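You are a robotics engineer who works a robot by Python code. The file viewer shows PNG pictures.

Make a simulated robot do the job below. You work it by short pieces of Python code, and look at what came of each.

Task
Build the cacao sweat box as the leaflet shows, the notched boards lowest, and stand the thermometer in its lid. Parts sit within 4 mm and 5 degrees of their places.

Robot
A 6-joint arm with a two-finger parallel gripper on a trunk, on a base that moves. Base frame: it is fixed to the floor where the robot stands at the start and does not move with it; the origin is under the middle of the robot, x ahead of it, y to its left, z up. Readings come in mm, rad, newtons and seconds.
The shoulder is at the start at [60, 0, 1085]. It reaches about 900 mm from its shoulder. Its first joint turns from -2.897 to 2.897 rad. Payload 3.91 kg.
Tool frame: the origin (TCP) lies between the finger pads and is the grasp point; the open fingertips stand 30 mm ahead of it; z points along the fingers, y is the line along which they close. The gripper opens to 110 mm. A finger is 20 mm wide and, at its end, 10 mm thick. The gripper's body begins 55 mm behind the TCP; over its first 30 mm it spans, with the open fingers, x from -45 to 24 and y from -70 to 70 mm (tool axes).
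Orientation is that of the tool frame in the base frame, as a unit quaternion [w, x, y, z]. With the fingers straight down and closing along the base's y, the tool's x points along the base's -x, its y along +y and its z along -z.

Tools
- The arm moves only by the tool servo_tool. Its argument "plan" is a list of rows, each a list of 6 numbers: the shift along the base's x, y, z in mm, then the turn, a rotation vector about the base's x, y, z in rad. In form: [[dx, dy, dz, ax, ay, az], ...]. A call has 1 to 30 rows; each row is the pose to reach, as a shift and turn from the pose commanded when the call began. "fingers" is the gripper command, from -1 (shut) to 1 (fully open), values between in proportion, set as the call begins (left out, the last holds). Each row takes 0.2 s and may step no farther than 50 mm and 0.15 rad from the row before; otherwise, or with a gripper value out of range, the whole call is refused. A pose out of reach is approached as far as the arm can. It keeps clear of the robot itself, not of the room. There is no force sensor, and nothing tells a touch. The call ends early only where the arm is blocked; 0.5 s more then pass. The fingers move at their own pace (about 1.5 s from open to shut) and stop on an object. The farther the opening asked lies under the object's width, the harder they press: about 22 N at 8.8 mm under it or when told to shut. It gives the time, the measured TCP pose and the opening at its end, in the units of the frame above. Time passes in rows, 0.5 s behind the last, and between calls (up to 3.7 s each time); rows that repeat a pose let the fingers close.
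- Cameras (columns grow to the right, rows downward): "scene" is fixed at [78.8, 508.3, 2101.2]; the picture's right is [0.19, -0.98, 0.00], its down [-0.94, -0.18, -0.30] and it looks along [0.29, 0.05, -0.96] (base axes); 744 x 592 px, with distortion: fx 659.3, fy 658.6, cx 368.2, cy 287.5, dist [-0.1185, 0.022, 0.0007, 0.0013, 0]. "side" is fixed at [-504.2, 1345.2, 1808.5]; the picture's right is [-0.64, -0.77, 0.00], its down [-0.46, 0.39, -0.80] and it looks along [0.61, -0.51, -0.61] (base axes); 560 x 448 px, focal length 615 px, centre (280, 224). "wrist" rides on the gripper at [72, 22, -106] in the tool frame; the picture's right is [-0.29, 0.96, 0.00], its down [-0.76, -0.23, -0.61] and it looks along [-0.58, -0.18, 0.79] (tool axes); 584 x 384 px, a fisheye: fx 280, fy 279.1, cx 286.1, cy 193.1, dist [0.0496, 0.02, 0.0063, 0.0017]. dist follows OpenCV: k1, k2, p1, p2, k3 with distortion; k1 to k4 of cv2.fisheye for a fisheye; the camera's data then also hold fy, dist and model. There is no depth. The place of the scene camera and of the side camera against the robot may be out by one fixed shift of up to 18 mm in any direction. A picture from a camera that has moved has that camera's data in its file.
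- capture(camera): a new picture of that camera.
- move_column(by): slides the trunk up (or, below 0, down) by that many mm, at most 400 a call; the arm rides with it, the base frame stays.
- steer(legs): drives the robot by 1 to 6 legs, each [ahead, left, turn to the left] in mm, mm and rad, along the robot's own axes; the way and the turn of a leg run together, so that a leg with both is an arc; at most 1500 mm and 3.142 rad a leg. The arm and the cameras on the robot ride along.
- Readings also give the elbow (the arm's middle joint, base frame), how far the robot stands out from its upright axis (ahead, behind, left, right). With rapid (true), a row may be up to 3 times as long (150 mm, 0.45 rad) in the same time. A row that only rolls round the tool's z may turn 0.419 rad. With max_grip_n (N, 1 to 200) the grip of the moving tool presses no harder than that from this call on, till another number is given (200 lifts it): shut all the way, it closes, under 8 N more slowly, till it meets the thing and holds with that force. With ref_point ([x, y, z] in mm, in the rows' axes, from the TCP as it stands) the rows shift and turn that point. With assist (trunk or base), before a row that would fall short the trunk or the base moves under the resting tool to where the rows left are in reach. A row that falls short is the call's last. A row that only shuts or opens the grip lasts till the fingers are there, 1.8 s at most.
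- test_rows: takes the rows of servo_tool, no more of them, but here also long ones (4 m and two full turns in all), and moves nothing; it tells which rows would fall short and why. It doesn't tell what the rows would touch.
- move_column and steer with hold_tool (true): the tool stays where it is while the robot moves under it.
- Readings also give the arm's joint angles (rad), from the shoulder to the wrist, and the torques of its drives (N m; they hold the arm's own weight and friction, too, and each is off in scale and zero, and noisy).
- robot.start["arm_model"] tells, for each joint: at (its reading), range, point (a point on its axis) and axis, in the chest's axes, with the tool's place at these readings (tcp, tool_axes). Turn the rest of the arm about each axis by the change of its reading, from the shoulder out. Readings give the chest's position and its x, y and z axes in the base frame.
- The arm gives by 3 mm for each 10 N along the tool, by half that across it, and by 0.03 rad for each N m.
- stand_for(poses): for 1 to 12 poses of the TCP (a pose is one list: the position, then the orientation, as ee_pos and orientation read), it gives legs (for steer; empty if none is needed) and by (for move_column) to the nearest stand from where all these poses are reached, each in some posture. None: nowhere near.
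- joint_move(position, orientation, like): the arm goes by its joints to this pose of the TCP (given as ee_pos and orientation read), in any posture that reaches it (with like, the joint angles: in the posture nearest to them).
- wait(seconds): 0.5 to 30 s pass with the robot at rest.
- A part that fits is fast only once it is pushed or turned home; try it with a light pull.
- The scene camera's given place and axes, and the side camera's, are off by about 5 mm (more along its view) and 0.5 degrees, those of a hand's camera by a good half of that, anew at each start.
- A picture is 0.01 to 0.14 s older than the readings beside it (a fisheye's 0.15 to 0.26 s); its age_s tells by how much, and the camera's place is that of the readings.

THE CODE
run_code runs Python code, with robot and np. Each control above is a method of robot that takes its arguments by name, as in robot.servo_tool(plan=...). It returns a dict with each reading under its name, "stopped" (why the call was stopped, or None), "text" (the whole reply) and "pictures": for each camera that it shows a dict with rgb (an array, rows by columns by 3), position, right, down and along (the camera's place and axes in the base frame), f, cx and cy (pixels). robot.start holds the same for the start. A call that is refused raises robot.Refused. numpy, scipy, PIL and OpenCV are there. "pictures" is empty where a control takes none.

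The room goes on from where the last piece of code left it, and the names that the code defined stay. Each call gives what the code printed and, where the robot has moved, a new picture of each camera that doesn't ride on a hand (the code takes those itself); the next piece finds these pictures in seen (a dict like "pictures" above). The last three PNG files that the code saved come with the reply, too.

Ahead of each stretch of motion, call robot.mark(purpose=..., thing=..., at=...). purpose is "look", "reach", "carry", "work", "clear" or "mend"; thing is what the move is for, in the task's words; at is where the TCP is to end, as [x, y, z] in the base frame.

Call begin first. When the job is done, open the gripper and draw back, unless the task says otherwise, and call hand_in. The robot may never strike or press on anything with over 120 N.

Request:
begin()

```text
The code runs in /workdir/runs/start0.
clock: 0.0
ee_pos: [13.1, 470.9, 1154.2]
orientation: [0.0, 0.0, 1.0, -0.001]
finger_gap: 110.0
joint angles: [-1.67, 0.476, 0.0, 1.197, 0.0, 1.468, 1.67]
joint torques: [0.99, -16.45, 0.74, -8.48, 0.18, 0.07, -0.07]
elbow: [46.7, 139.8, 1422.5]
trunk travel left (down, up): [-525.0, 65.0]
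robot x, y, heading: [-0.2, -0.7, -0.001]
stands out: [296.0, 296.0, 541.0, 296.0]
chest position: [-2.7, 2.0, 1084.1]
chest axes: [[1.0, 0.0, 0.0004], [0.0, 1.0, -0.0015], [-0.0004, 0.0015, 1.0]]
at 0 s; pictures: scene, side
```

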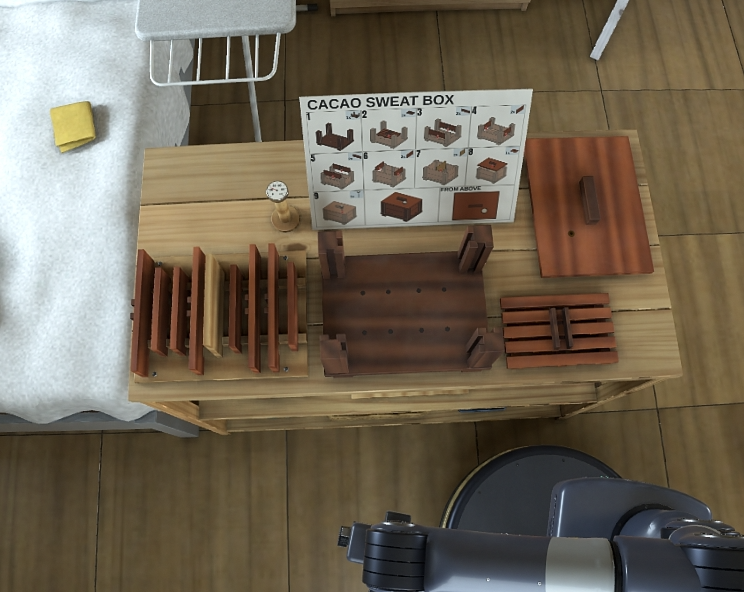

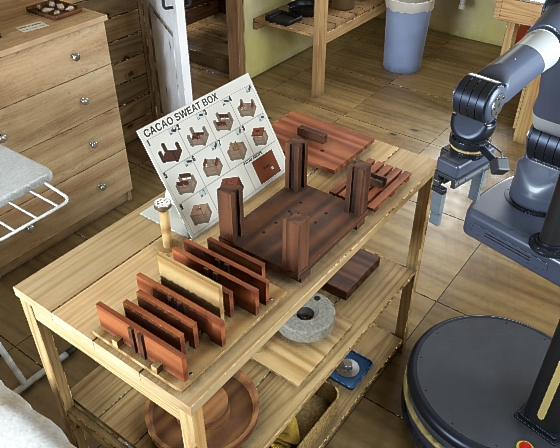

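```python
from PIL import Image
import cv2
print(robot.start.keys())
for k,v in robot.start.items():
    if k not in('pictures',): print(k, v)
P=robot.start['pictures']
for k,v in P.items():
    print(k,{a:b for a,b in v.items() if a!='rgb'})
def crop(im,box,s,name):
    I=Image.fromarray(im).crop(box); I=I.resize((int(I.width*s),int(I.height*s)),Image.LANCZOS); I.save(name)
crop(P['scene']['rgb'],(295,85,540,235),6,'a.png')
crop(P['scene']['rgb'],(120,170,510,400),4,'b.png')
crop(P['side']['rgb'],(80,60,420,400),4,'c.png')
```

```text
dict_keys(['stopped', 'text', 'clock', 'ee_pos', 'orientation', 'finger_gap', 'joint angles', 'joint torques', 'elbow', 'trunk travel left (down, up)', 'robot x, y, heading', 'stands out', 'chest position', 'chest axes', 'pictures', 'arm_model'])
stopped None
text clock: 0.0
ee_pos: [13.1, 470.9, 1154.2]
orientation: [0.0, 0.0, 1.0, -0.001]
finger_gap: 110.0
joint angles: [-1.67, 0.476, 0.0, 1.197, 0.0, 1.468, 1.67]
joint torques: [0.99, -16.45, 0.74, -8.48, 0.18, 0.07, -0.07]
elbow: [46.7, 139.8, 1422.5]
trunk travel left (down, up): [-525.0, 65.0]
robot x, y, heading: [-0.2, -0.7, -0.001]
stands out: [296.0, 296.0, 541.0, 296.0]
chest position: [-2.7, 2.0, 1084.1]
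chest axes: [[1.0, 0.0, 0.0004], [0.0, 1.0, -0.0015], [-0.0004, 0.0015, 1.0]]
clock 0.0
ee_pos [13.1, 470.9, 1154.2]
orientation [0.0, 0.0, 1.0, -0.001]
finger_gap 110.0
joint angles [-1.67, 0.476, 0.0, 1.197, 0.0, 1.468, 1.67]
joint torques [0.99, -16.45, 0.74, -8.48, 0.18, 0.07, -0.07]
elbow [46.7, 139.8, 1422.5]
trunk travel left (down, up) [-525.0, 65.0]
robot x, y, heading [-0.2, -0.7, -0.001]
stands out [296.0, 296.0, 541.0, 296.0]
chest position [-2.7, 2.0, 1084.1]
chest axes [[1.0, 0.0, 0.0004], [0.0, 1.0, -0.0015], [-0.0004, 0.0015, 1.0]]
arm_model {'at': [-1.67098, 0.47613, 0.0, 1.19747, -0.00017, 1.46747, 1.67098], 'range': [[-2.86234, 2.86234], [-1.46608, 2.05949], [0.0, 0.0], [0.03491, 2.6529], [-2.86234, 2.86234], [-2.00713, 2.00713], [-3.00197, 3.00197]], 'point': [[60.4, -1.4, -165.5], [60.4, -1.6, 0.1], [55.5, 48.1, 97.3], [46.5, 137.4, 337.6], [36.1, 240.8, 296.9], [13.4, 467.0, 273.8], [13.4, 467.1, 203.8]], 'axis': [[-0.0004, 0.0015, -1.0], [-0.995, -0.0999, 0.0002], [0.0, 0.0, 0.0], [-0.995, -0.0999, 0.0002], [-0.0995, 0.9899, -0.1011], [-0.995, -0.1, 0.0001], [-0.0003, 0.002, -1.0]], 'slides': [False, False, False, False, False, False, False], 'tcp': [13.3, 467.4, 68.8], 'tool_axes': [[-1.0, 0.0, 0.0003], [0.0, 1.0, 0.002], [-0.0003, 0.002, -1.0]]}
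scene {'position': array([  78.8,  508.3, 2101.2]), 'right': array([ 0.1852, -0.9827,  0.    ]), 'down': array([-0.9389, -0.1769, -0.2952]), 'along': array([ 0.2901,  0.0547, -0.9554]), 'f': 659.3, 'cx': 368.2, 'cy': 287.5, 'fy': 658.6, 'dist': array([-0.1185,  0.022 ,  0.0007,  0.0013,  0.    ]), 'model': 'radial', 'age_s': 0.064}
wrist {'position': array([ -61.7,  492.8, 1258.2]), 'right': array([ 2.905e-01,  9.569e-01, -4.000e-04]), 'down': array([ 0.7593, -0.2304,  0.6086]), 'along': array([ 0.5823, -0.1772, -0.7935]), 'f': 280.0, 'cx': 286.1, 'cy': 193.1, 'fy': 279.1, 'dist': array([0.0496, 0.02  , 0.0063, 0.0017]), 'model': 'fisheye', 'age_s': 0.225}
side {'position': array([-504.2, 1345.2, 1808.5]), 'right': array([-0.6437, -0.7652,  0.    ]), 'down': array([-0.4633,  0.3898, -0.7959]), 'along': array([ 0.609 , -0.5123, -0.6055]), 'f': 615.4, 'cx': 280.0, 'cy': 224.0, 'age_s': 0.109}
at 0 s; pictures: a.png, b.png, c.png
```

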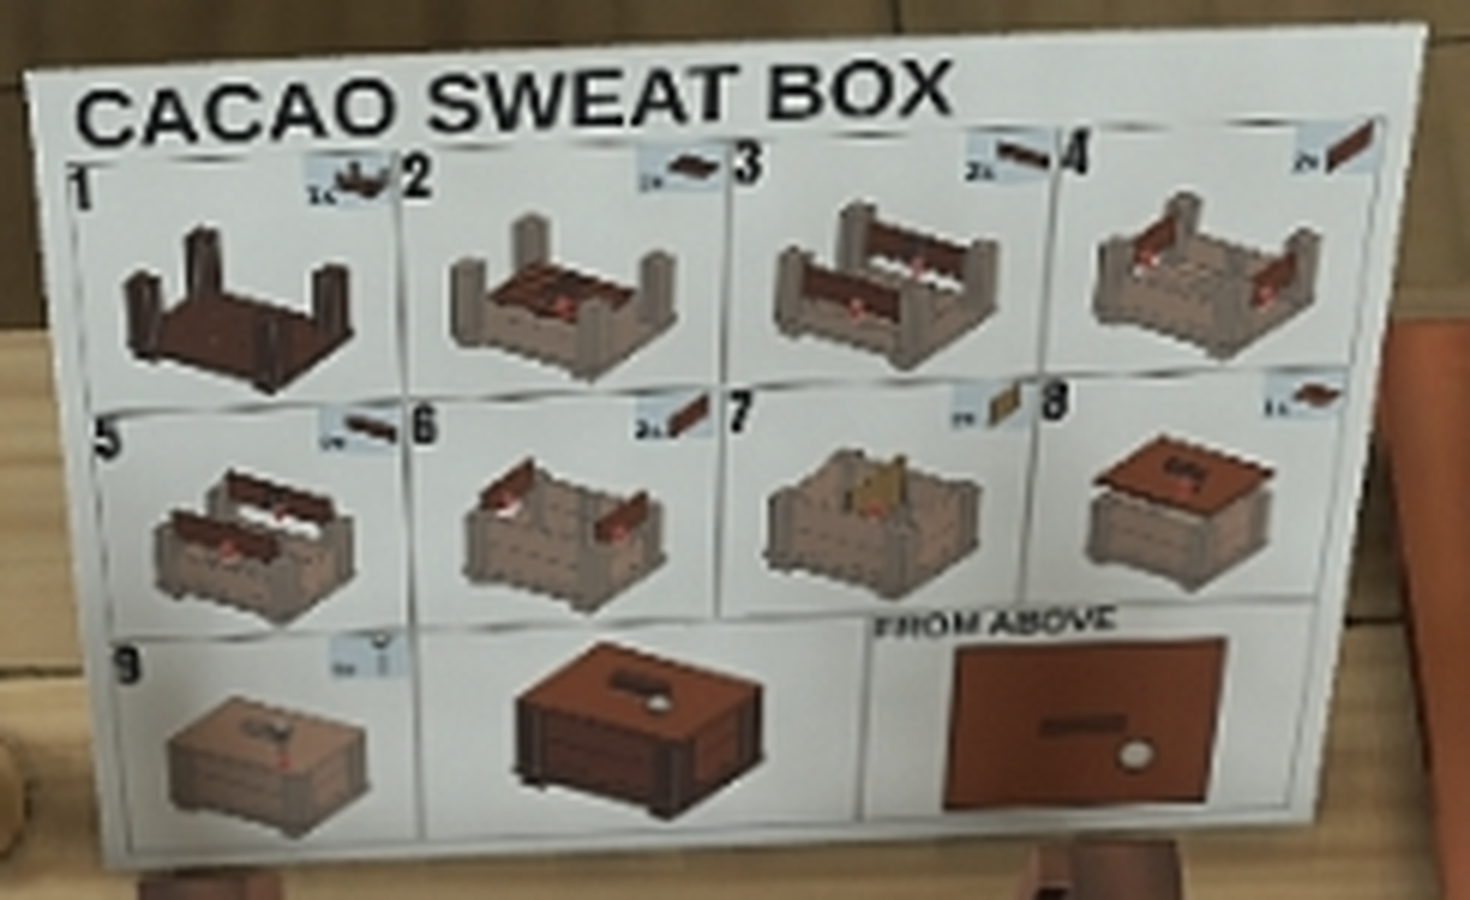

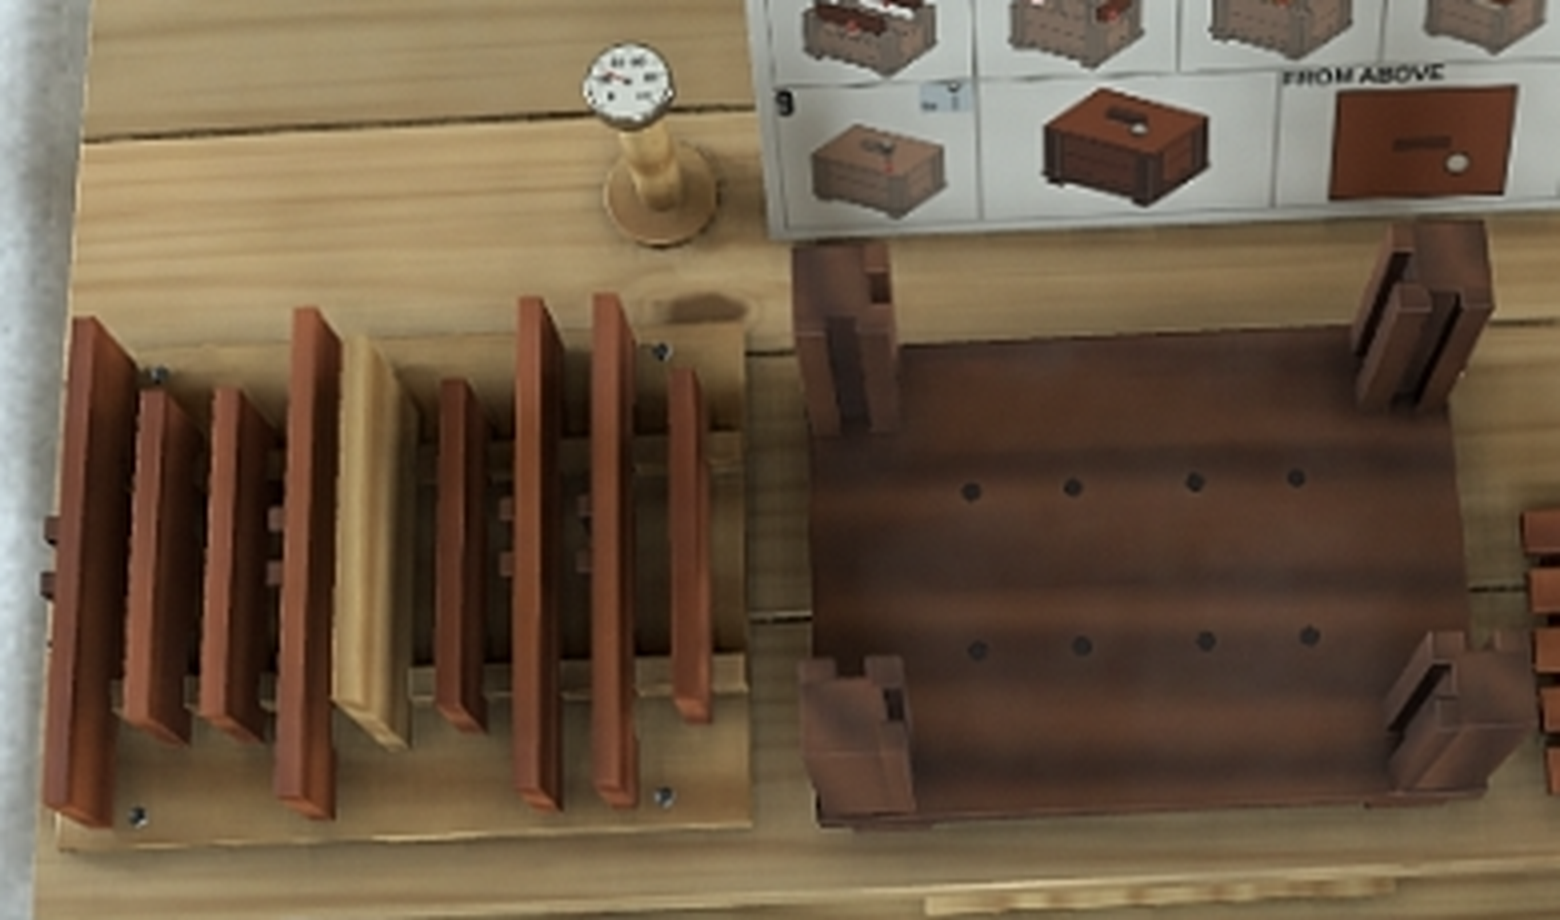

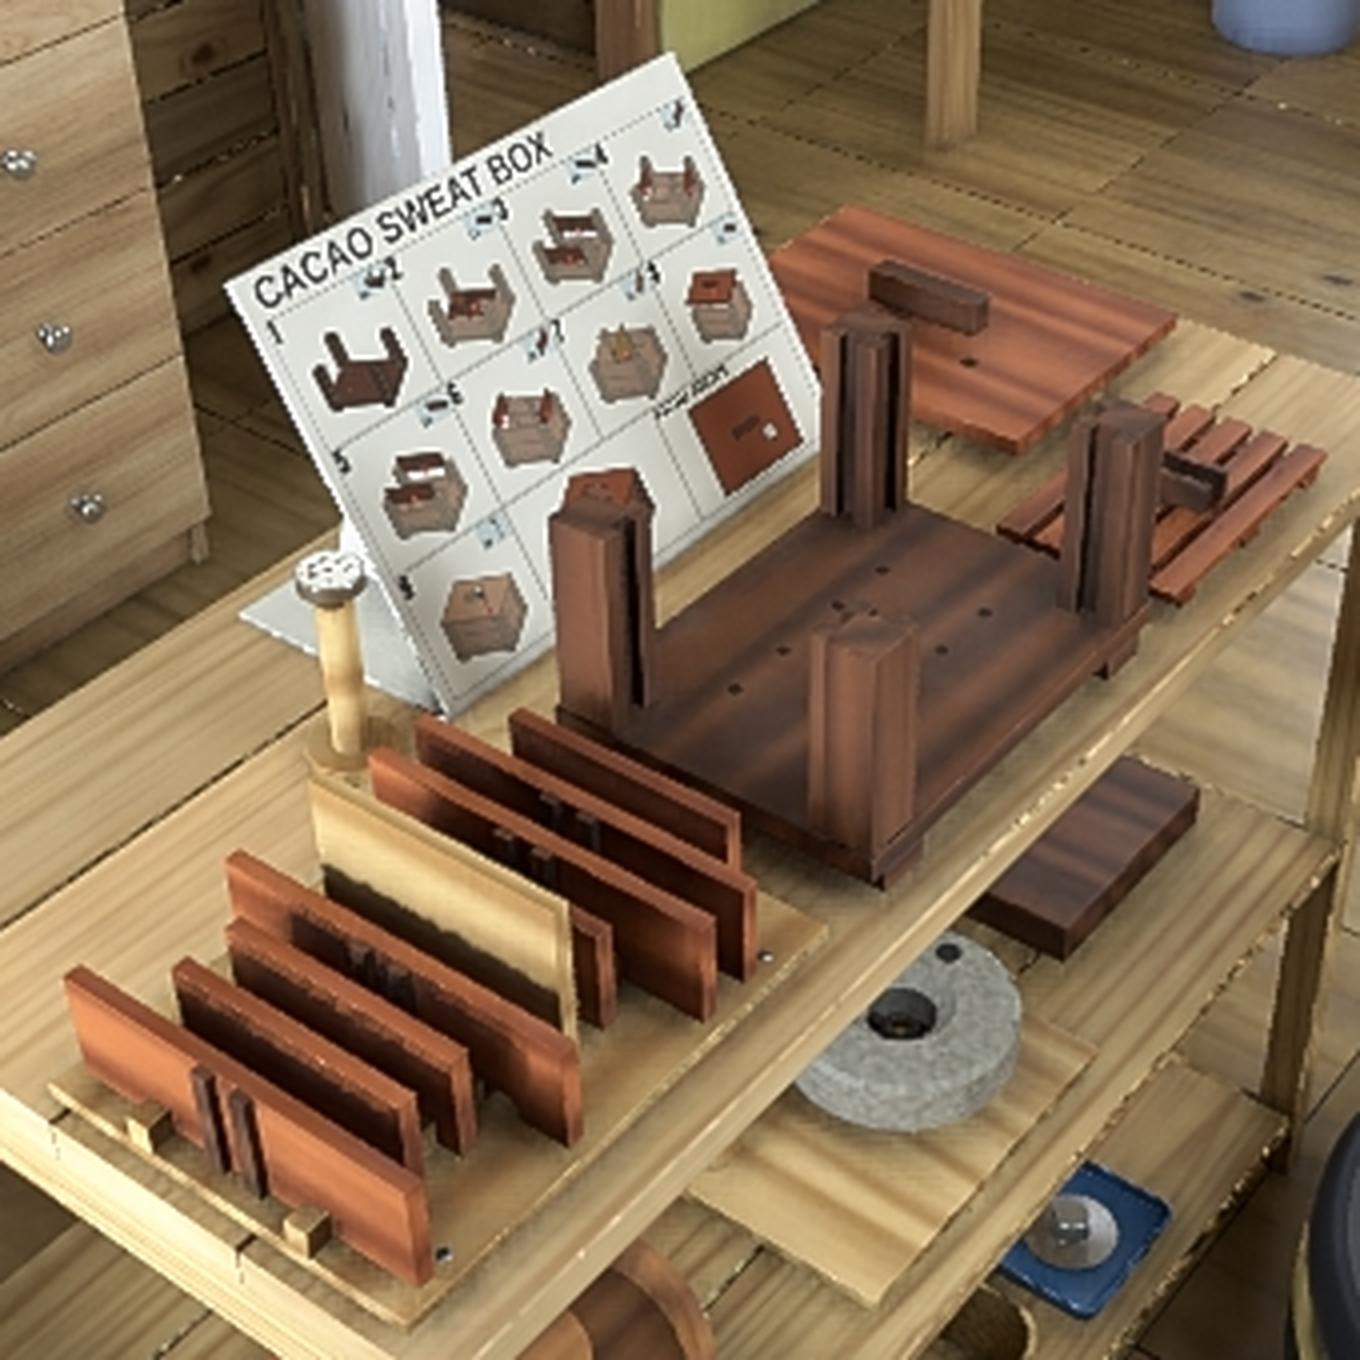

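```python
from scipy.spatial.transform import Rotation as Rot
from scipy.optimize import least_squares
def cap(c):
    return robot.capture(camera=c)['pictures'][c]
def avg(c,n=6):
    ps=[cap(c) for i in range(n)]
    p=dict(ps[-1]); p['rgb']=np.clip(np.mean([q['rgb'].astype(float) for q in ps],0)+.5,0,255).astype(np.uint8); return p
def camR(p): 
    R=np.array([p['right'],p['down'],p['along']],float)
    u,s,vt=np.linalg.svd(R); return u@vt
def proj(p,X):
    X=np.atleast_2d(np.array(X,float)); c=(X-p['position'])@camR(p).T
    x=c[:,0]/c[:,2]; y=c[:,1]/c[:,2]; fx=p['f']; fy=p.get('fy',fx); m=p.get('model')
    if m=='fisheye':
        r=np.hypot(c[:,0],c[:,1]); th=np.arctan2(r,c[:,2]); k=p['dist']
        td=th*(1+k[0]*th**2+k[1]*th**4+k[2]*th**6+k[3]*th**8); x=c[:,0]/np.maximum(r,1e-9)*td; y=c[:,1]/np.maximum(r,1e-9)*td
    elif m=='radial':
        k1,k2,p1,p2,k3=p['dist']; r2=x*x+y*y; s=1+k1*r2+k2*r2**2+k3*r2**3
        x,y=x*s+2*p1*x*y+p2*(r2+2*x*x), y*s+p1*(r2+2*y*y)+2*p2*x*y
    return np.stack([fx*x+p['cx'],fy*y+p['cy']],1)
def ray(p,uv):
    uv=np.atleast_2d(np.array(uv,float)); fx=p['f']; fy=p.get('fy',fx); m=p.get('model')
    x=(uv[:,0]-p['cx'])/fx; y=(uv[:,1]-p['cy'])/fy
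    if m=='fisheye':
        td=np.hypot(x,y); th=td.copy(); k=p['dist']
        for i in range(20):
            f=th*(1+k[0]*th**2+k[1]*th**4+k[2]*th**6+k[3]*th**8)-td
            th-=f/(1+3*k[0]*th**2+5*k[1]*th**4+7*k[2]*th**6+9*k[3]*th**8)
        d=np.stack([x/np.maximum(td,1e-9)*np.sin(th),y/np.maximum(td,1e-9)*np.sin(th),np.cos(th)],1)
    else:
        if m=='radial':
            k1,k2,p1,p2,k3=p['dist']; x0,y0=x.copy(),y.copy()
            for i in range(30):
                r2=x*x+y*y; s=1+k1*r2+k2*r2**2+k3*r2**3
                x,y=(x0-2*p1*x*y-p2*(r2+2*x*x))/s,(y0-p1*(r2+2*y*y)-2*p2*x*y)/s
        d=np.stack([x,y,np.ones_like(x)],1); d/=np.linalg.norm(d,axis=1)[:,None]
    return d@camR(p)
def onz(p,uv,z):
    d=ray(p,uv); o=np.array(p['position'],float); return o+d*((z-o[2])/d[:,2])[:,None]
def tri(obs):
    A=np.zeros((3,3)); b=np.zeros(3)
    for p,uv in obs:
        d=ray(p,uv)[0]; M=np.eye(3)-np.outer(d,d); A+=M; b+=M@p['position']
    X=np.linalg.solve(A,b)
    return X,[np.round(proj(p,X)[0]-uv,1) for p,uv in obs]
def crop(im,box,s,name,gam=1.0,grid=0):
    if isinstance(im,dict): im=im['rgb']
    a=(255*(im/255.)**gam).astype(np.uint8)
    I=Image.fromarray(a).crop(box); I=I.resize((int(I.width*s),int(I.height*s)),Image.BICUBIC)
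    if grid:
        from PIL import ImageDraw
        D=ImageDraw.Draw(I)
        for u in range((box[0]//grid+1)*grid,box[2],grid):
            x=(u-box[0]+.5)*s; D.line([x,0,x,8],fill=(0,255,255)); D.text((x+2,8),str(u),fill=(0,255,255))
            for v in range((box[1]//grid+1)*grid,box[3],grid):
                y=(v-box[1]+.5)*s; D.line([x-2,y,x+2,y],fill=(0,255,255)); D.line([x,y-2,x,y+2],fill=(0,255,255))
        for v in range((box[1]//grid+1)*grid,box[3],grid):
            y=(v-box[1]+.5)*s; D.text((2,y-5),str(v),fill=(0,255,255))
    I.save(name); return I
np.set_printoptions(suppress=True,precision=2,linewidth=150)
S0=avg('scene'); D0=avg('side'); W0=avg('wrist')
crop(W0,(0,0,584,384),2.5,'a.png',0.8)
crop(D0,(85,225,285,400),8,'b.png',0.65)
crop(S0,(480,120,680,390),5,'c.png',0.75)
```

```text
at 0 s; pictures: a.png, b.png, c.png
```

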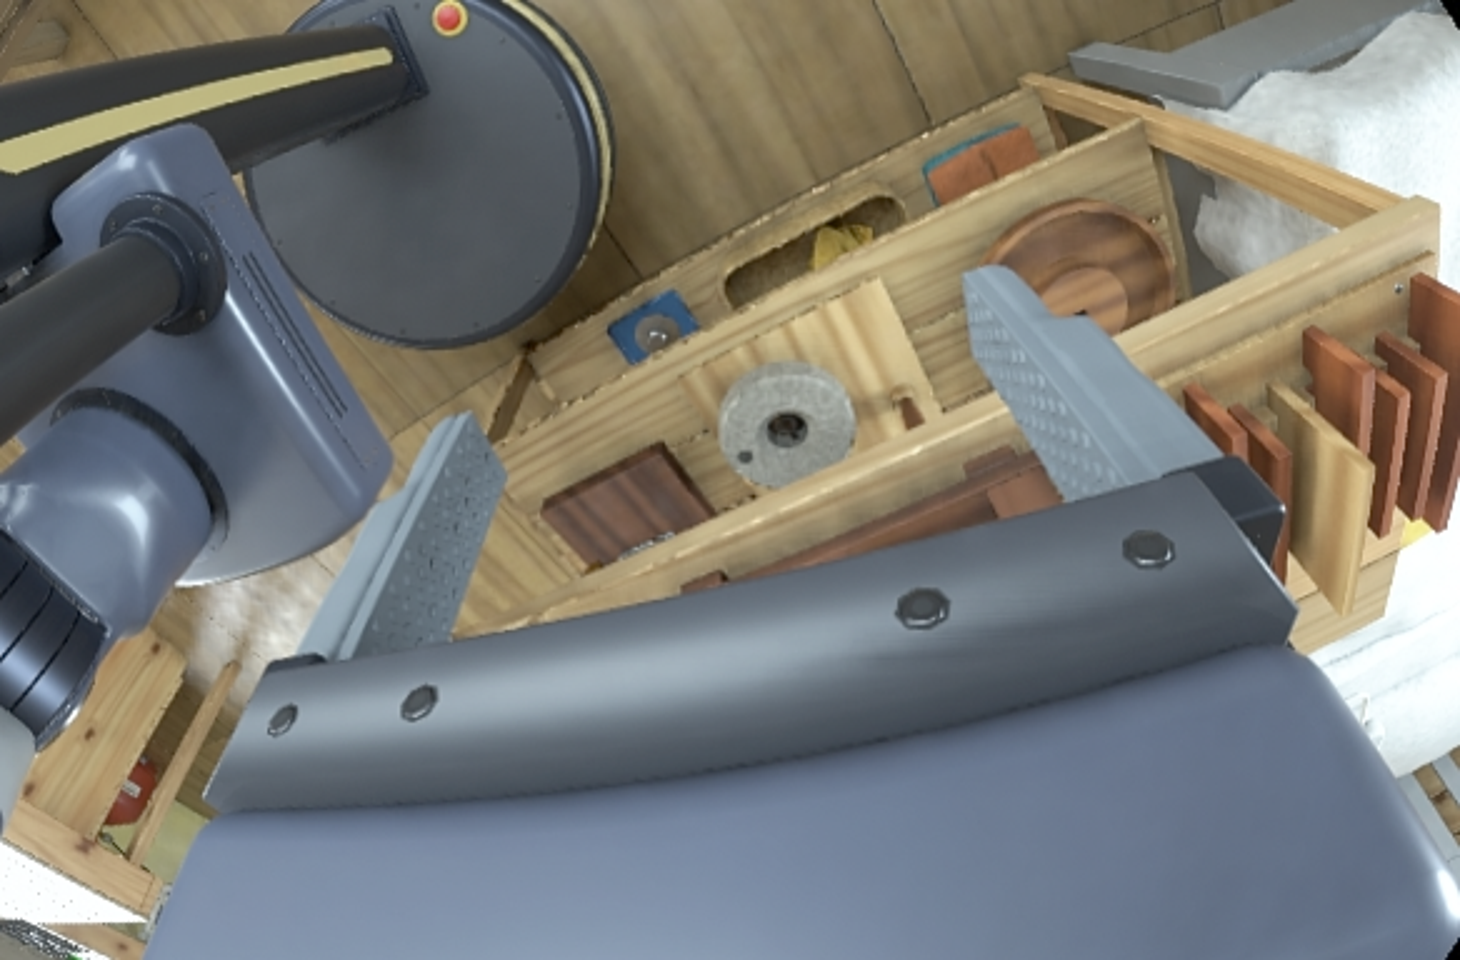

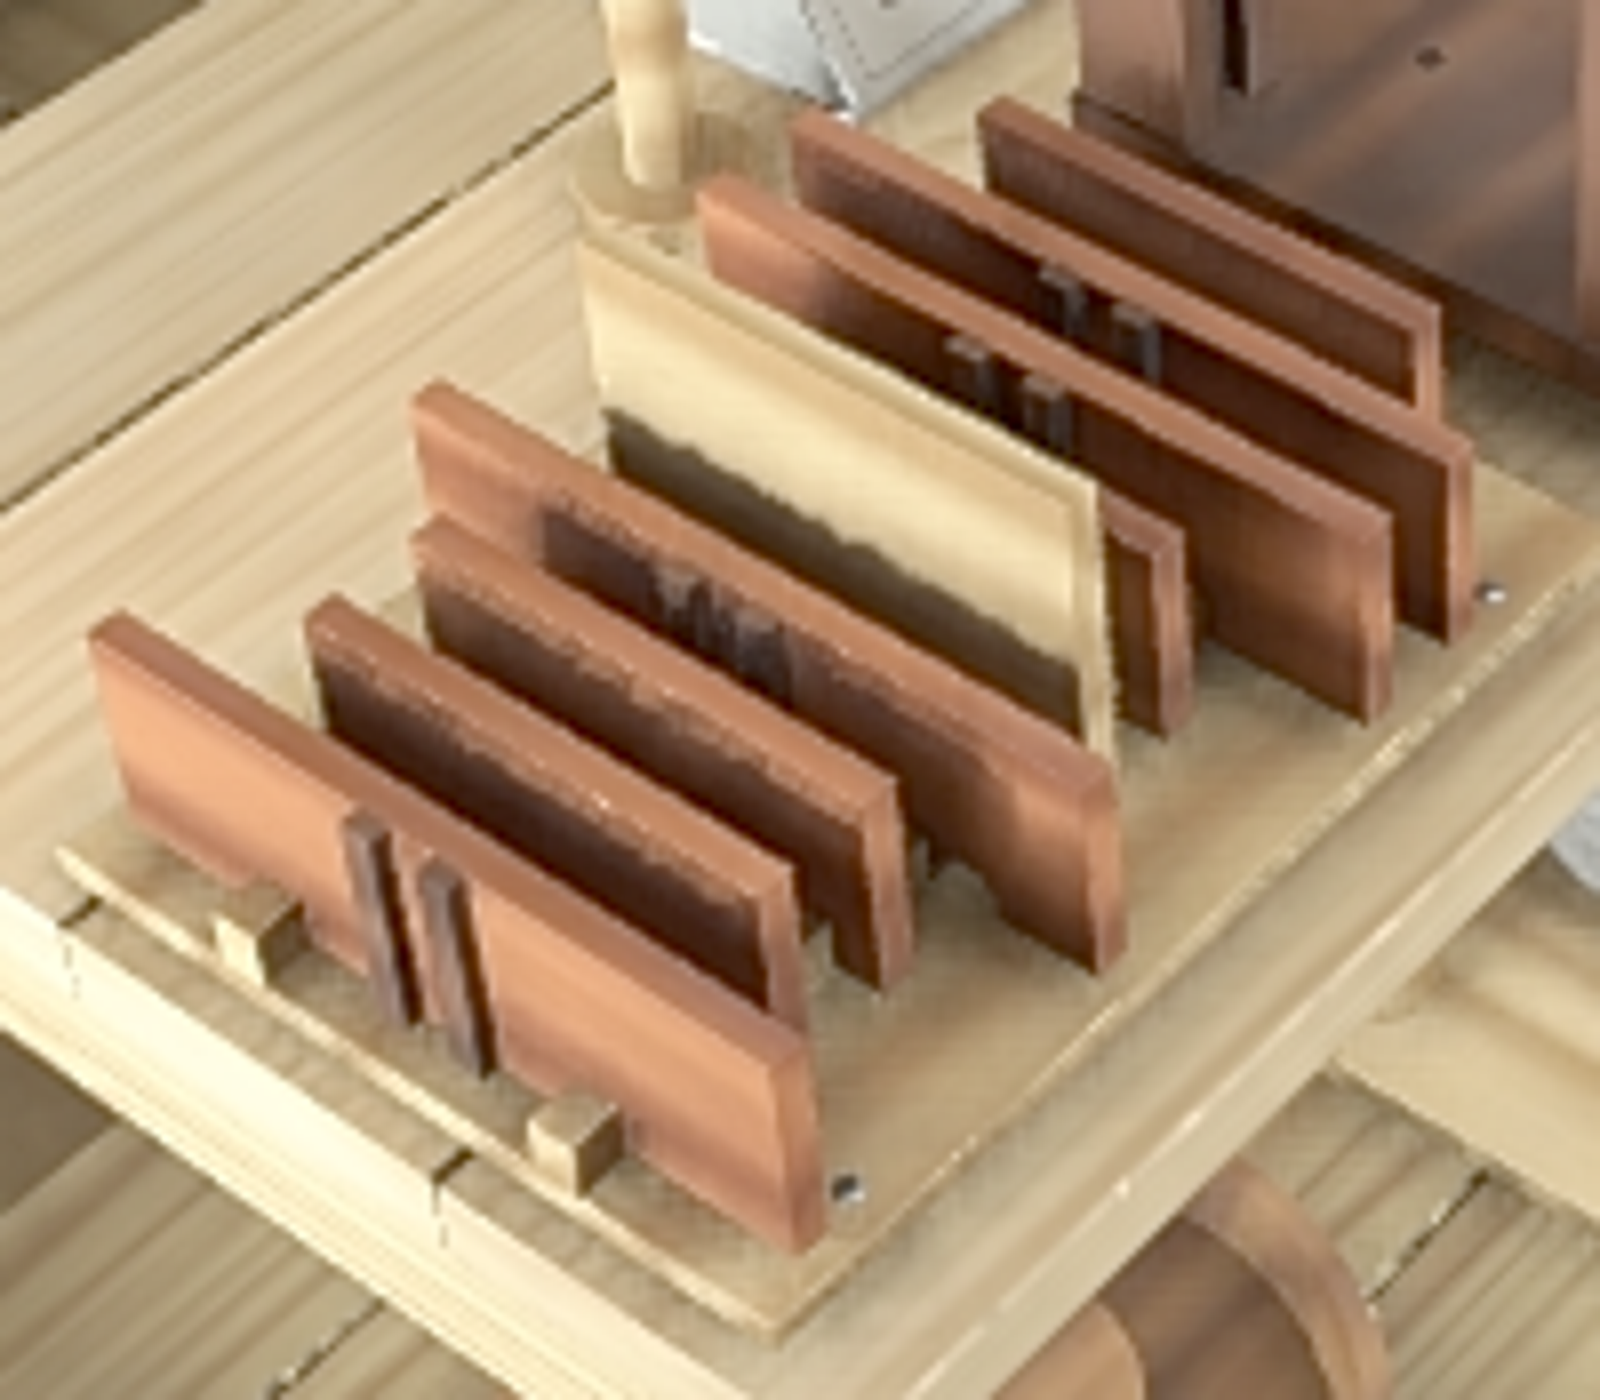

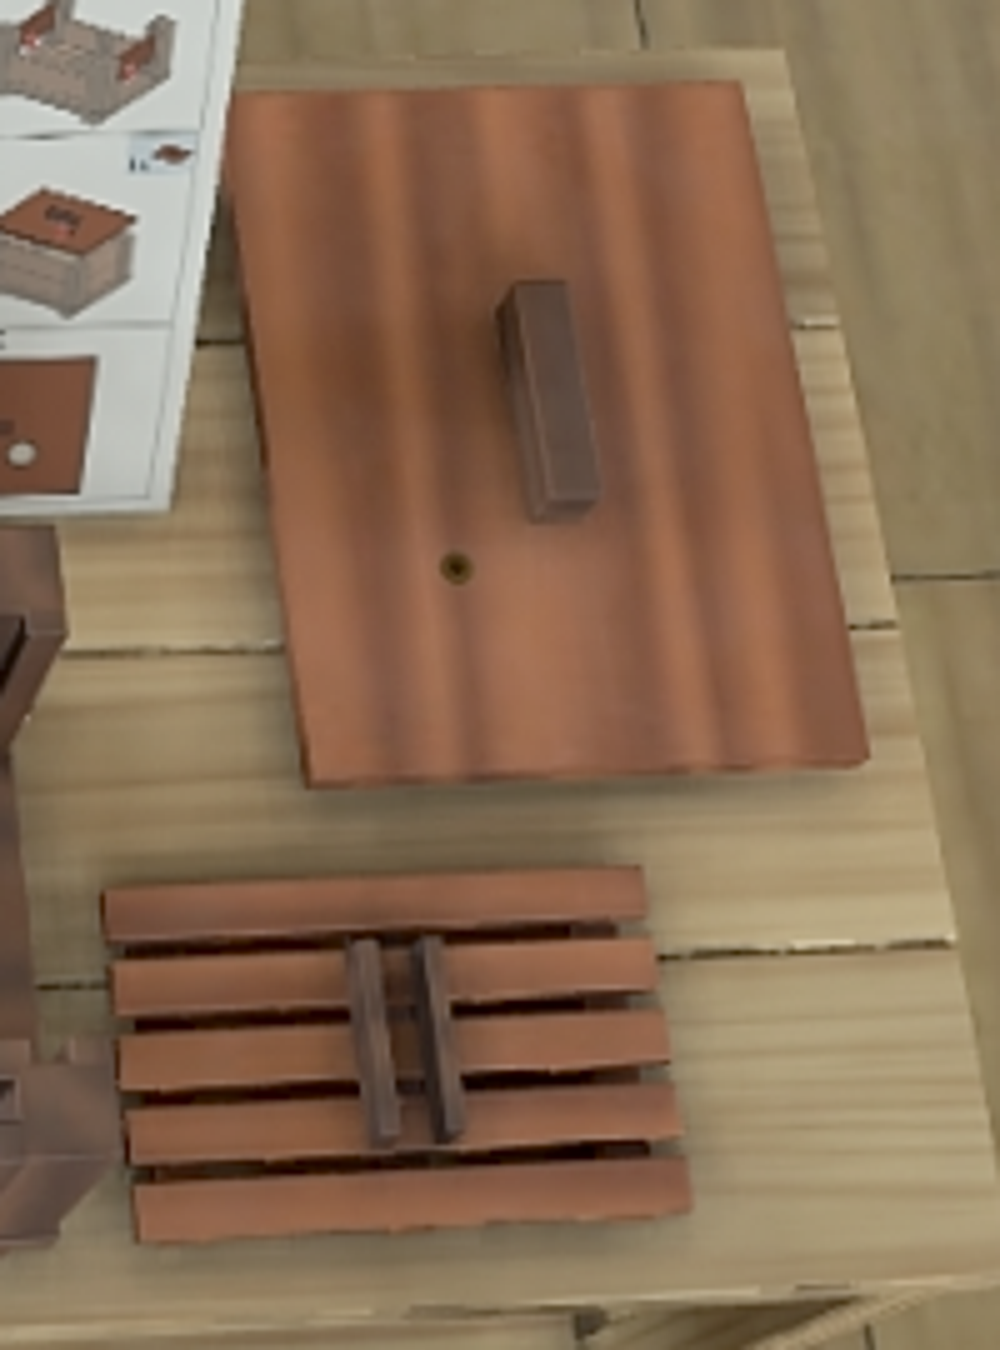

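```python
crop(S0,(305,215,515,390),7,'a.png',0.6,10)
crop(D0,(205,125,385,295),8,'b.png',0.6,10)
crop(S0,(120,170,320,390),7,'c.png',0.7,10)
```

```text
at 0 s; pictures: a.png, b.png, c.png
```

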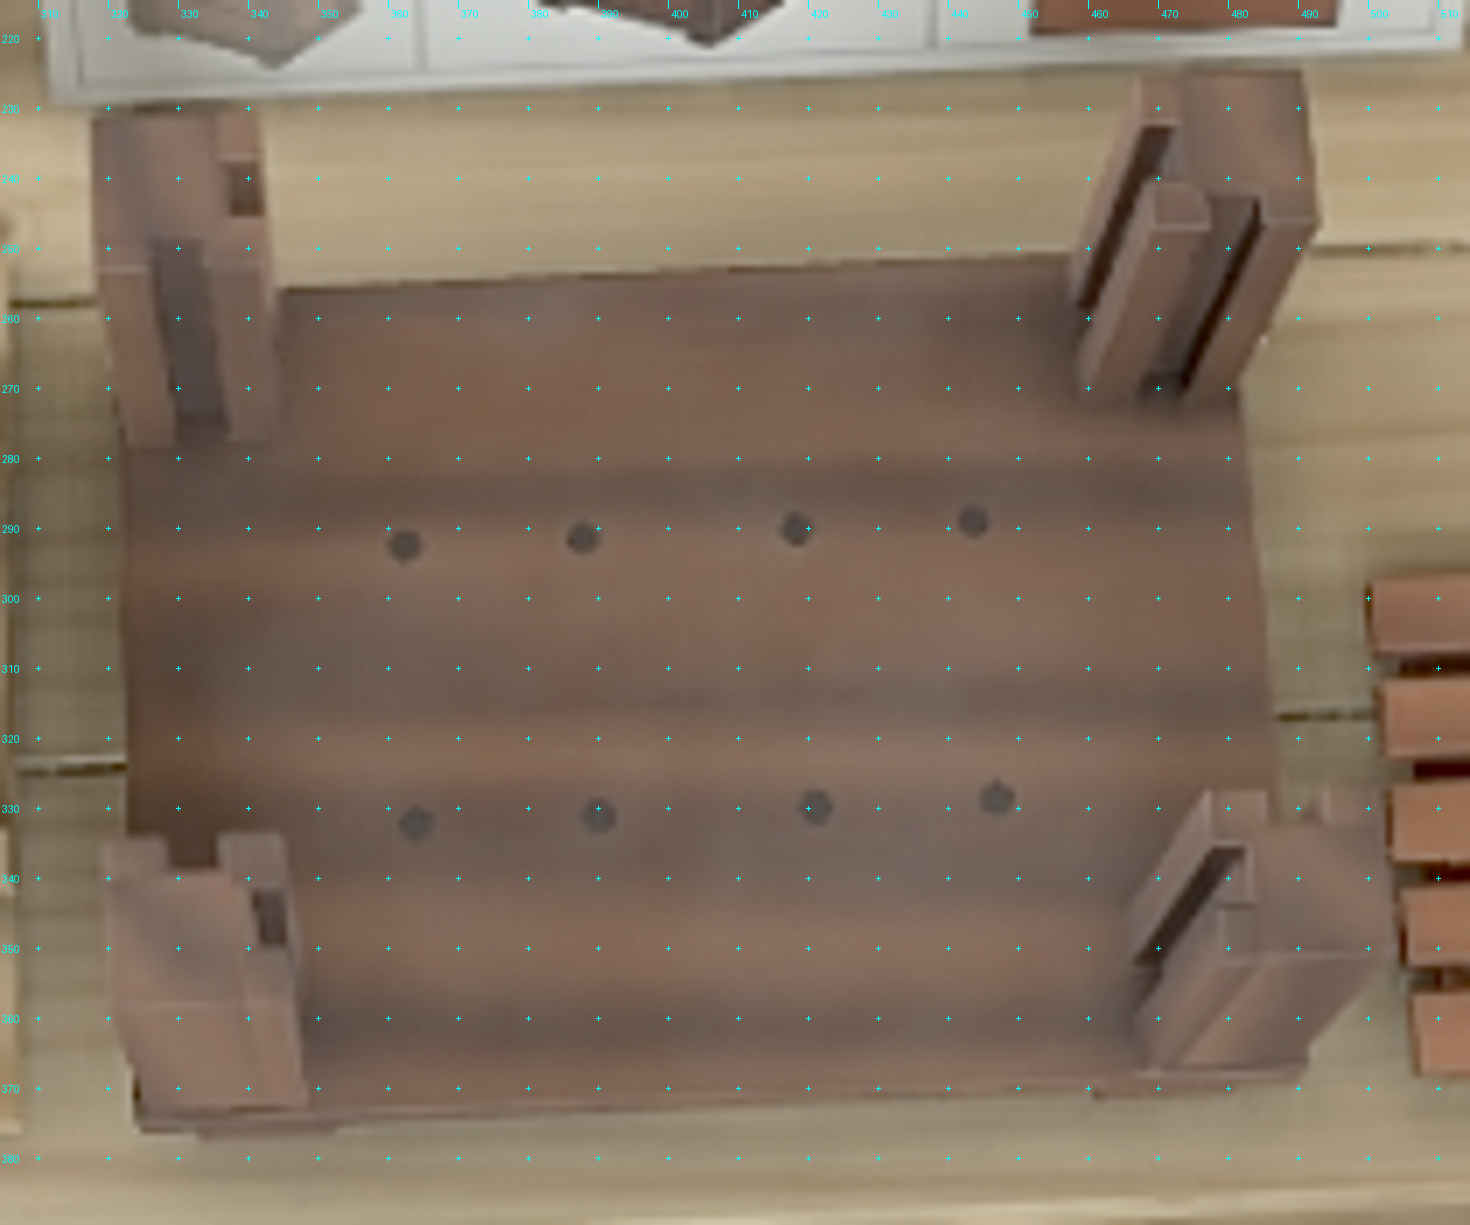

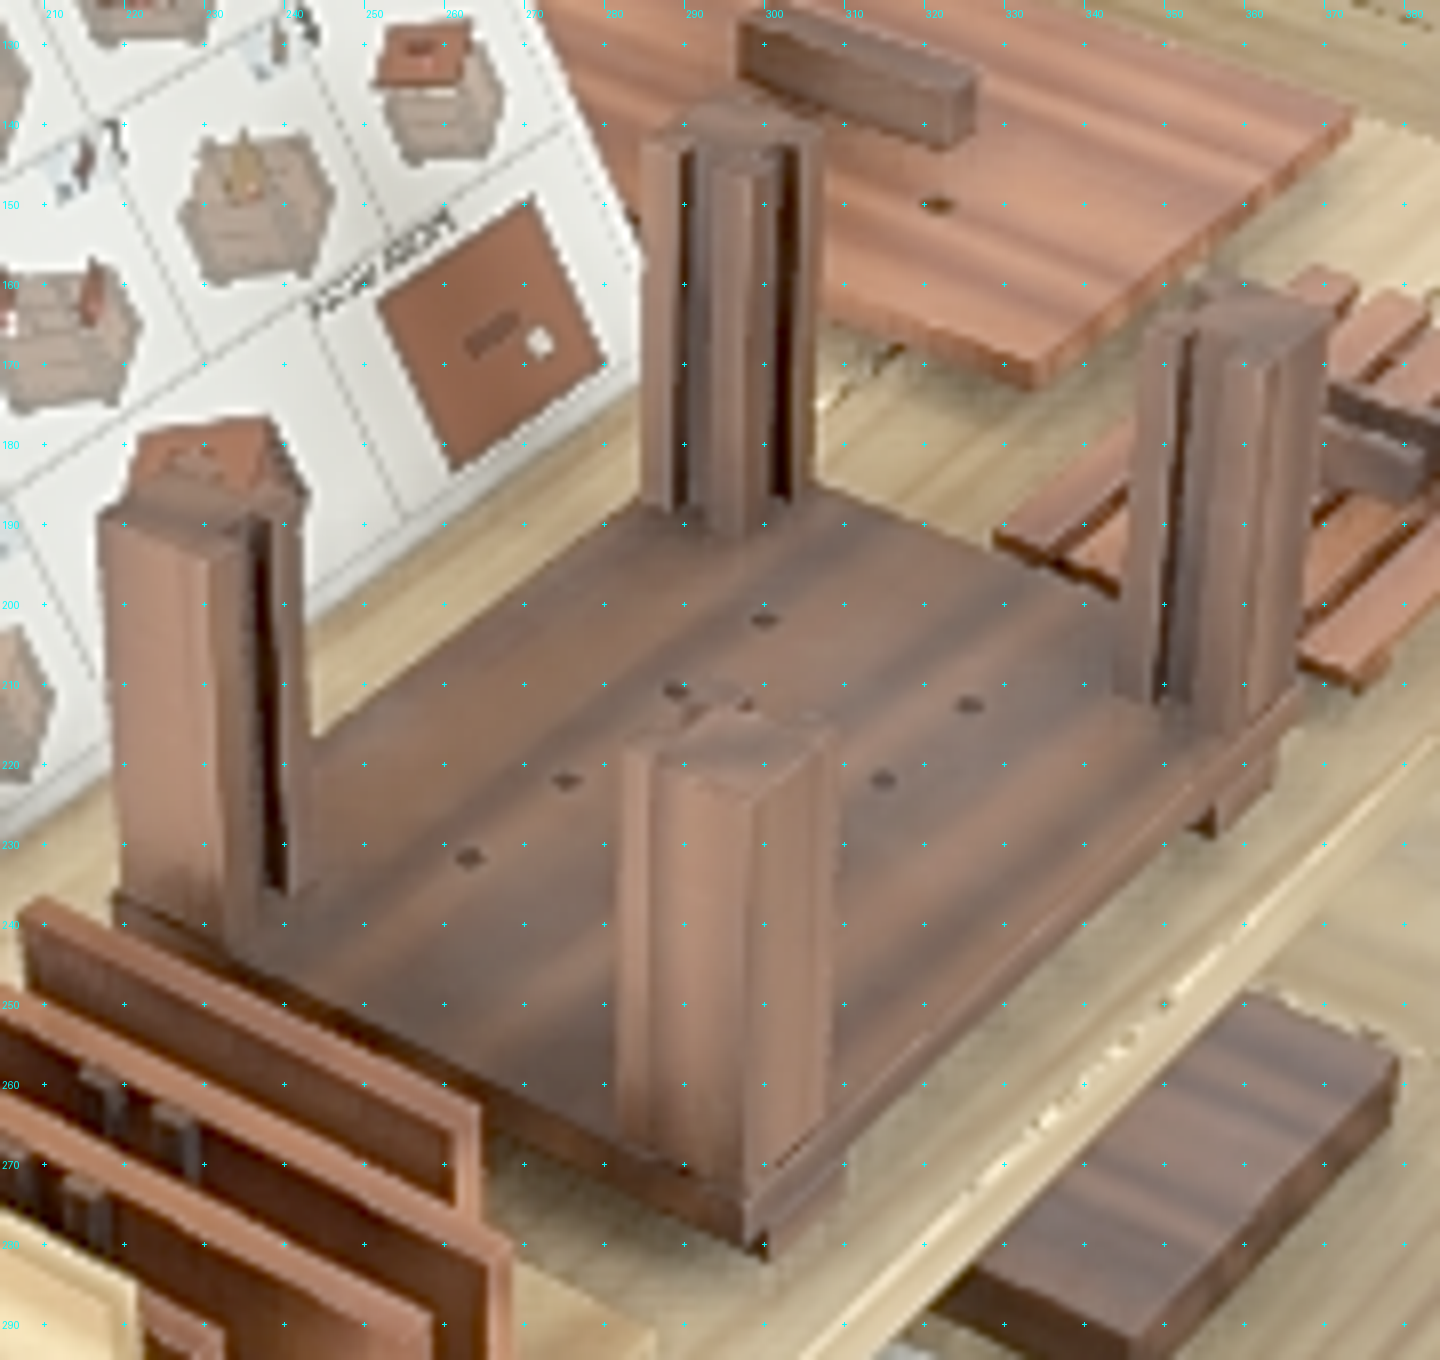

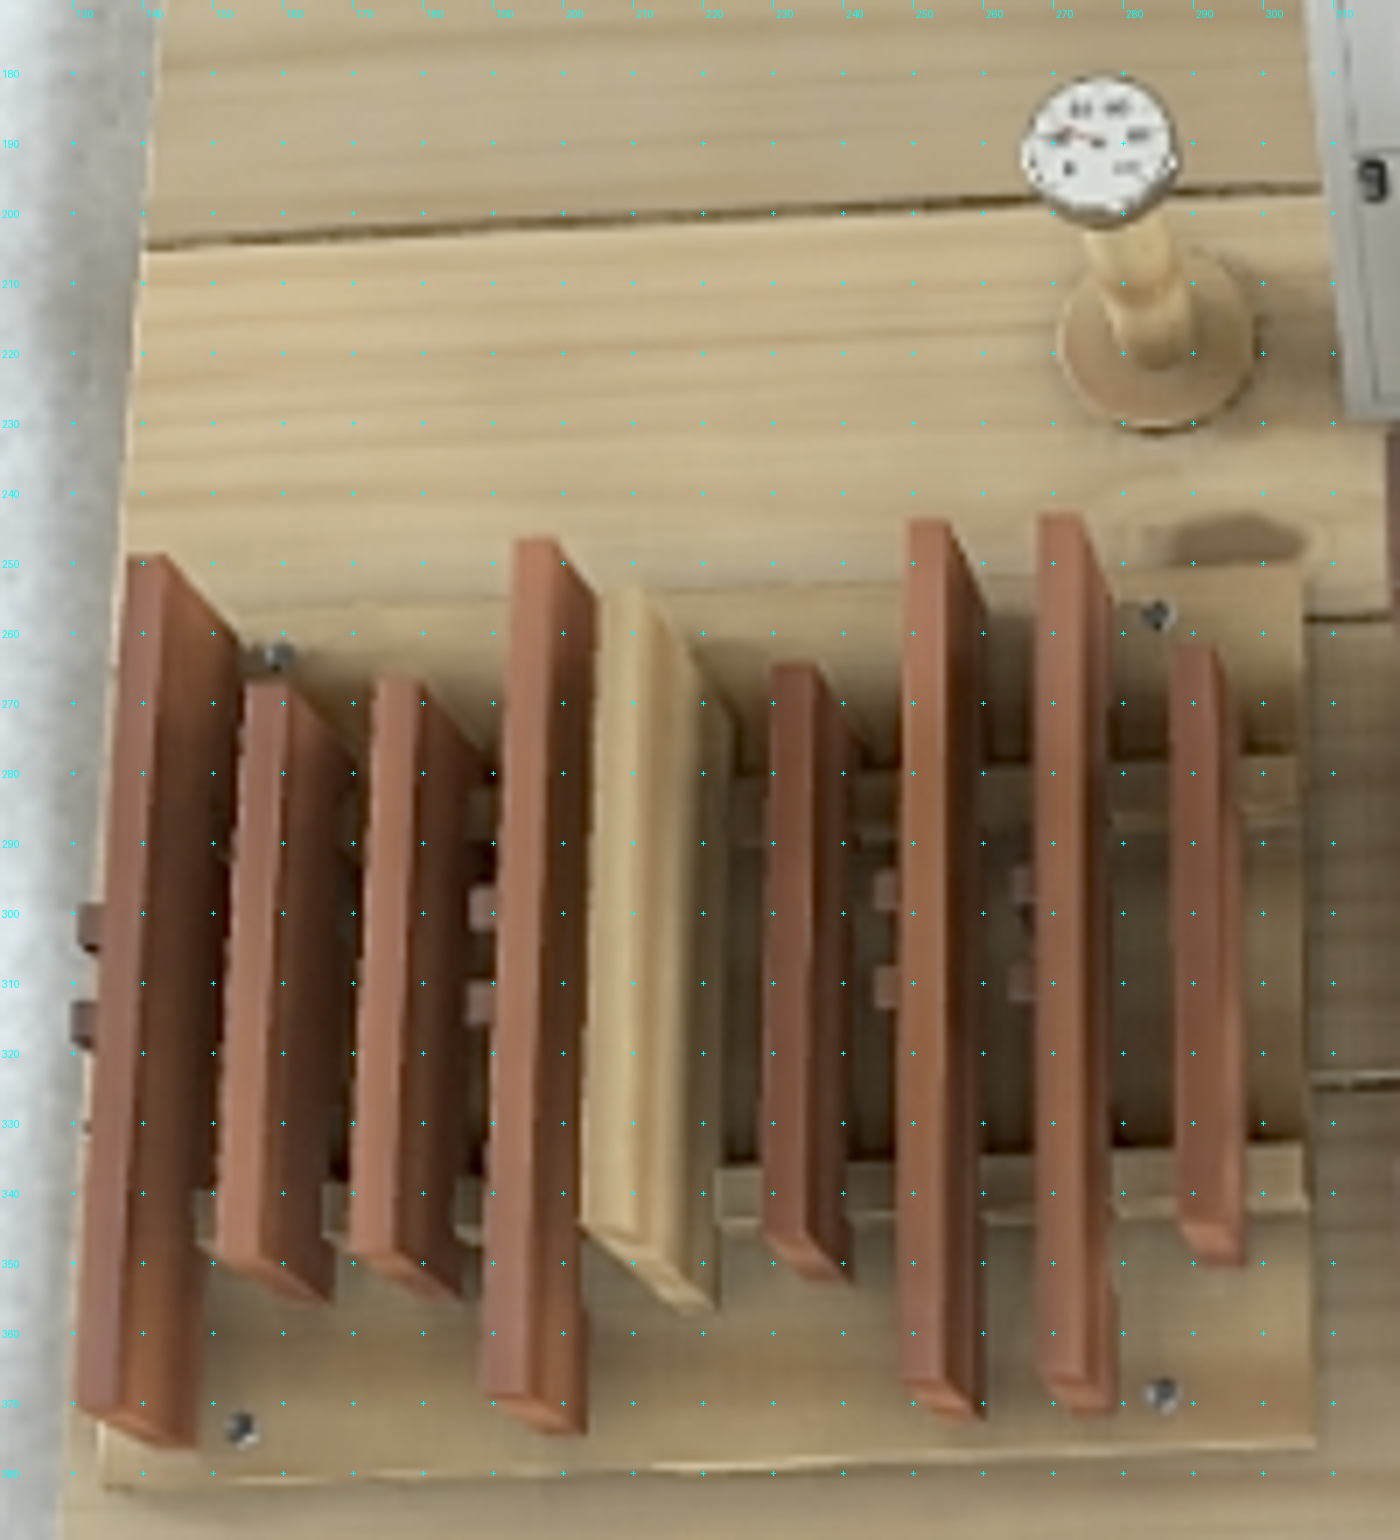

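```python
def c2(box,s,x,y): return (box[0]+x/s-.5, box[1]+y/s-.5)
pts={'h1':((362.3,292.4),(263,231.6)),'h2':((387.7,291.4),(275.2,222)),'h3':((418.2,290.1),(289,211)),'h4':((443.6,289),(300,202)),
'h7':((421,329.8),(314.8,221.9)),'h8':((446.8,328.6),(325.7,212.6)),
'postNL_outer':((320.3,358.3),(298,224)),'postFL_outer':((317.6,231.2),(216.8,188.5)),'postNR_outer':((504.3,350.5),(371.5,163.5)),
'lidhole':(c2((480,120),5,456,567),(321.7,150.1)),'lidNL':(c2((480,120),5,308,781),(334.3,169.3)),'lidNR':(c2((480,120),5,869,757),(373.5,138.5)),
'screwNL':((143.8,373.5),c2((85,225),8,848,1188)),'screwNR':((275.6+10,368.6),c2((85,225),8,1490,592)),
'therm':((276.5,190),c2((80,60),4,329,572)),
'b1far':((130.5,248.6),c2((85,225),8,105,620)),
'b1near':((123.7+0,371.2),c2((85,225),8,798,1045)),
'b9far':((290.3,261.7),c2((85,225),8,988,103)),
'b9near':((291,344),c2((85,225),8,1428,312)),
'divnear':((206,345),c2((85,225),8,1086,487)),
'slatNL':(c2((480,120),5,138,1240),(373.5,209)),
}
for k,(a,b) in pts.items():
    print(k,*tri([(S0,a),(D0,b)]))
```

```text
h1 [448.42 592.49 859.19] [array([-1.3, -2.5]), array([2.1, 0.7])]
h2 [459.63 543.61 859.16] [array([-1.3, -2.5]), array([2. , 0.6])]
h3 [473.59 484.97 858.72] [array([-1.3, -2.5]), array([2. , 0.6])]
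h4 [485.13 436.07 859.11] [array([-1.3, -2.5]), array([2. , 0.6])]
h7 [394.66 466.29 859.8 ] [array([-1.2, -2.4]), array([2. , 0.5])]
h8 [406.09 417.37 859.9 ] [array([-1.2, -2.3]), array([1.9, 0.5])]
postNL_outer [ 277.94  630.61 1001.59] [array([-1.2, -2.4]), array([2. , 0.6])]
postFL_outer [504.96 683.92 999.4 ] [array([-1.3, -2.4]), array([2. , 0.8])]
postNR_outer [ 348.81  324.69 1000.26] [array([-1.1, -2.2]), array([1.6, 0.3])]
lidhole [656.89 194.92 850.37] [array([-1.4, -2.5]), array([1.8, 0.5])]
lidNL [550.22 246.38 854.09] [array([-1.2, -2.2]), array([1.6, 0.4])]
lidNR [608.17  16.14 847.21] [array([-1.5, -2.7]), array([2. , 0.4])]
screwNL [206.45 976.27 848.07] [array([0. , 0.1]), array([-0.1, -0. ])]
screwNR [275.27 711.42 831.15] [array([-1., -2.]), array([1.8, 0.5])]
therm [589.8  786.24 959.24] [array([-1.5, -2.6]), array([2.2, 1. ])]
b1far [ 431.2  1046.81  916.49] [array([-0.1, -0.2]), array([0.2, 0.1])]
b1near [196.31 988.86 918.65] [array([-0.1, -0.2]), array([0.2, 0.1])]
b9far [471.76 738.96 900.93] [array([-1.6, -2.8]), array([2.5, 0.9])]
b9near [312.17 700.97 904.73] [array([-1.4, -2.7]), array([2.4, 0.8])]
divnear [272.15 843.64 952.19] [array([-1.5, -2.7]), array([2.6, 0.9])]
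slatNL [355.59 288.04 839.68] [array([-1.1, -2.1]), array([1.7, 0.3])]
at 0 s; pictures: none, as the robot has not moved
```

```python
r=robot.capture(camera='wrist'); print(r['text']); p=r['pictures']['wrist']; print({a:b for a,b in p.items() if a!='rgb'})
print(W0['position'],S0['position'],D0['position'])
a=np.radians(13.2); U=np.array([np.cos(a),np.sin(a),0]); V=np.array([-np.sin(a),np.cos(a),0]); Z=np.array([0,0,1.])
def uv(X): X=np.array(X,float); return np.stack([X@U,X@V,X[...,2]],-1)
for k,(a_,b_) in pts.items(): print(k,uv(tri([(S0,a_),(D0,b_)])[0]))
print('table front',uv(onz(S0,[(130,401),(400,390),(682,375)],825)))
print('bed',uv(onz(S0,[(195,428),(5,432)],300)))
crop(D0,(410,90,530,240),9,'a.png',0.8,10)
crop(S0,(290,85,540,235),6,'b.png',0.8)
crop(W0,(100,90,560,300),3.4,'c.png',0.8,20)
```

```text
taken
{'position': array([ -61.7,  492.8, 1258.2]), 'right': array([ 0.29,  0.96, -0.  ]), 'down': array([ 0.76, -0.23,  0.61]), 'along': array([ 0.58, -0.18, -0.79]), 'f': 280.0, 'cx': 286.1, 'cy': 193.1, 'fy': 279.1, 'dist': array([0.05, 0.02, 0.01, 0.  ]), 'model': 'fisheye', 'age_s': 0.225}
[ -61.7  492.8 1258.2] [  78.8  508.3 2101.2] [-504.2 1345.2 1808.5]
h1 [571.87 474.44 859.19]
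h2 [571.62 424.29 859.16]
h3 [571.82 364.01 858.72]
h4 [571.89 313.77 859.11]
h7 [490.71 363.85 859.8 ]
h8 [490.66 313.61 859.9 ]
postNL_outer [ 414.59  550.48 1001.59]
postFL_outer [647.79 550.54 999.4 ]
postNR_outer [ 413.73  236.46 1000.26]
lidhole [684.05  39.77 850.37]
lidNL [591.94 114.23 854.09]
lidNR [ 595.78 -123.16  847.21]
screwNL [423.92 903.34 848.07]
screwNR [430.45 629.76 831.15]
therm [753.76 630.79 959.24]
b1far [658.84 920.68 916.49]
b1near [416.93 917.91 918.65]
b9far [628.04 611.71 900.93]
b9near [463.99 611.16 904.73]
divnear [457.61 759.2  952.19]
slatNL [411.97 199.23 839.68]
table front [[ 374.57  936.64  825.  ]
 [ 376.09  407.16  825.  ]
 [ 376.21 -158.73  825.  ]]
bed [[ 369.92  940.67  300.  ]
 [ 371.79 1484.95  300.  ]]
at 0 s; pictures: a.png, b.png, c.png
```

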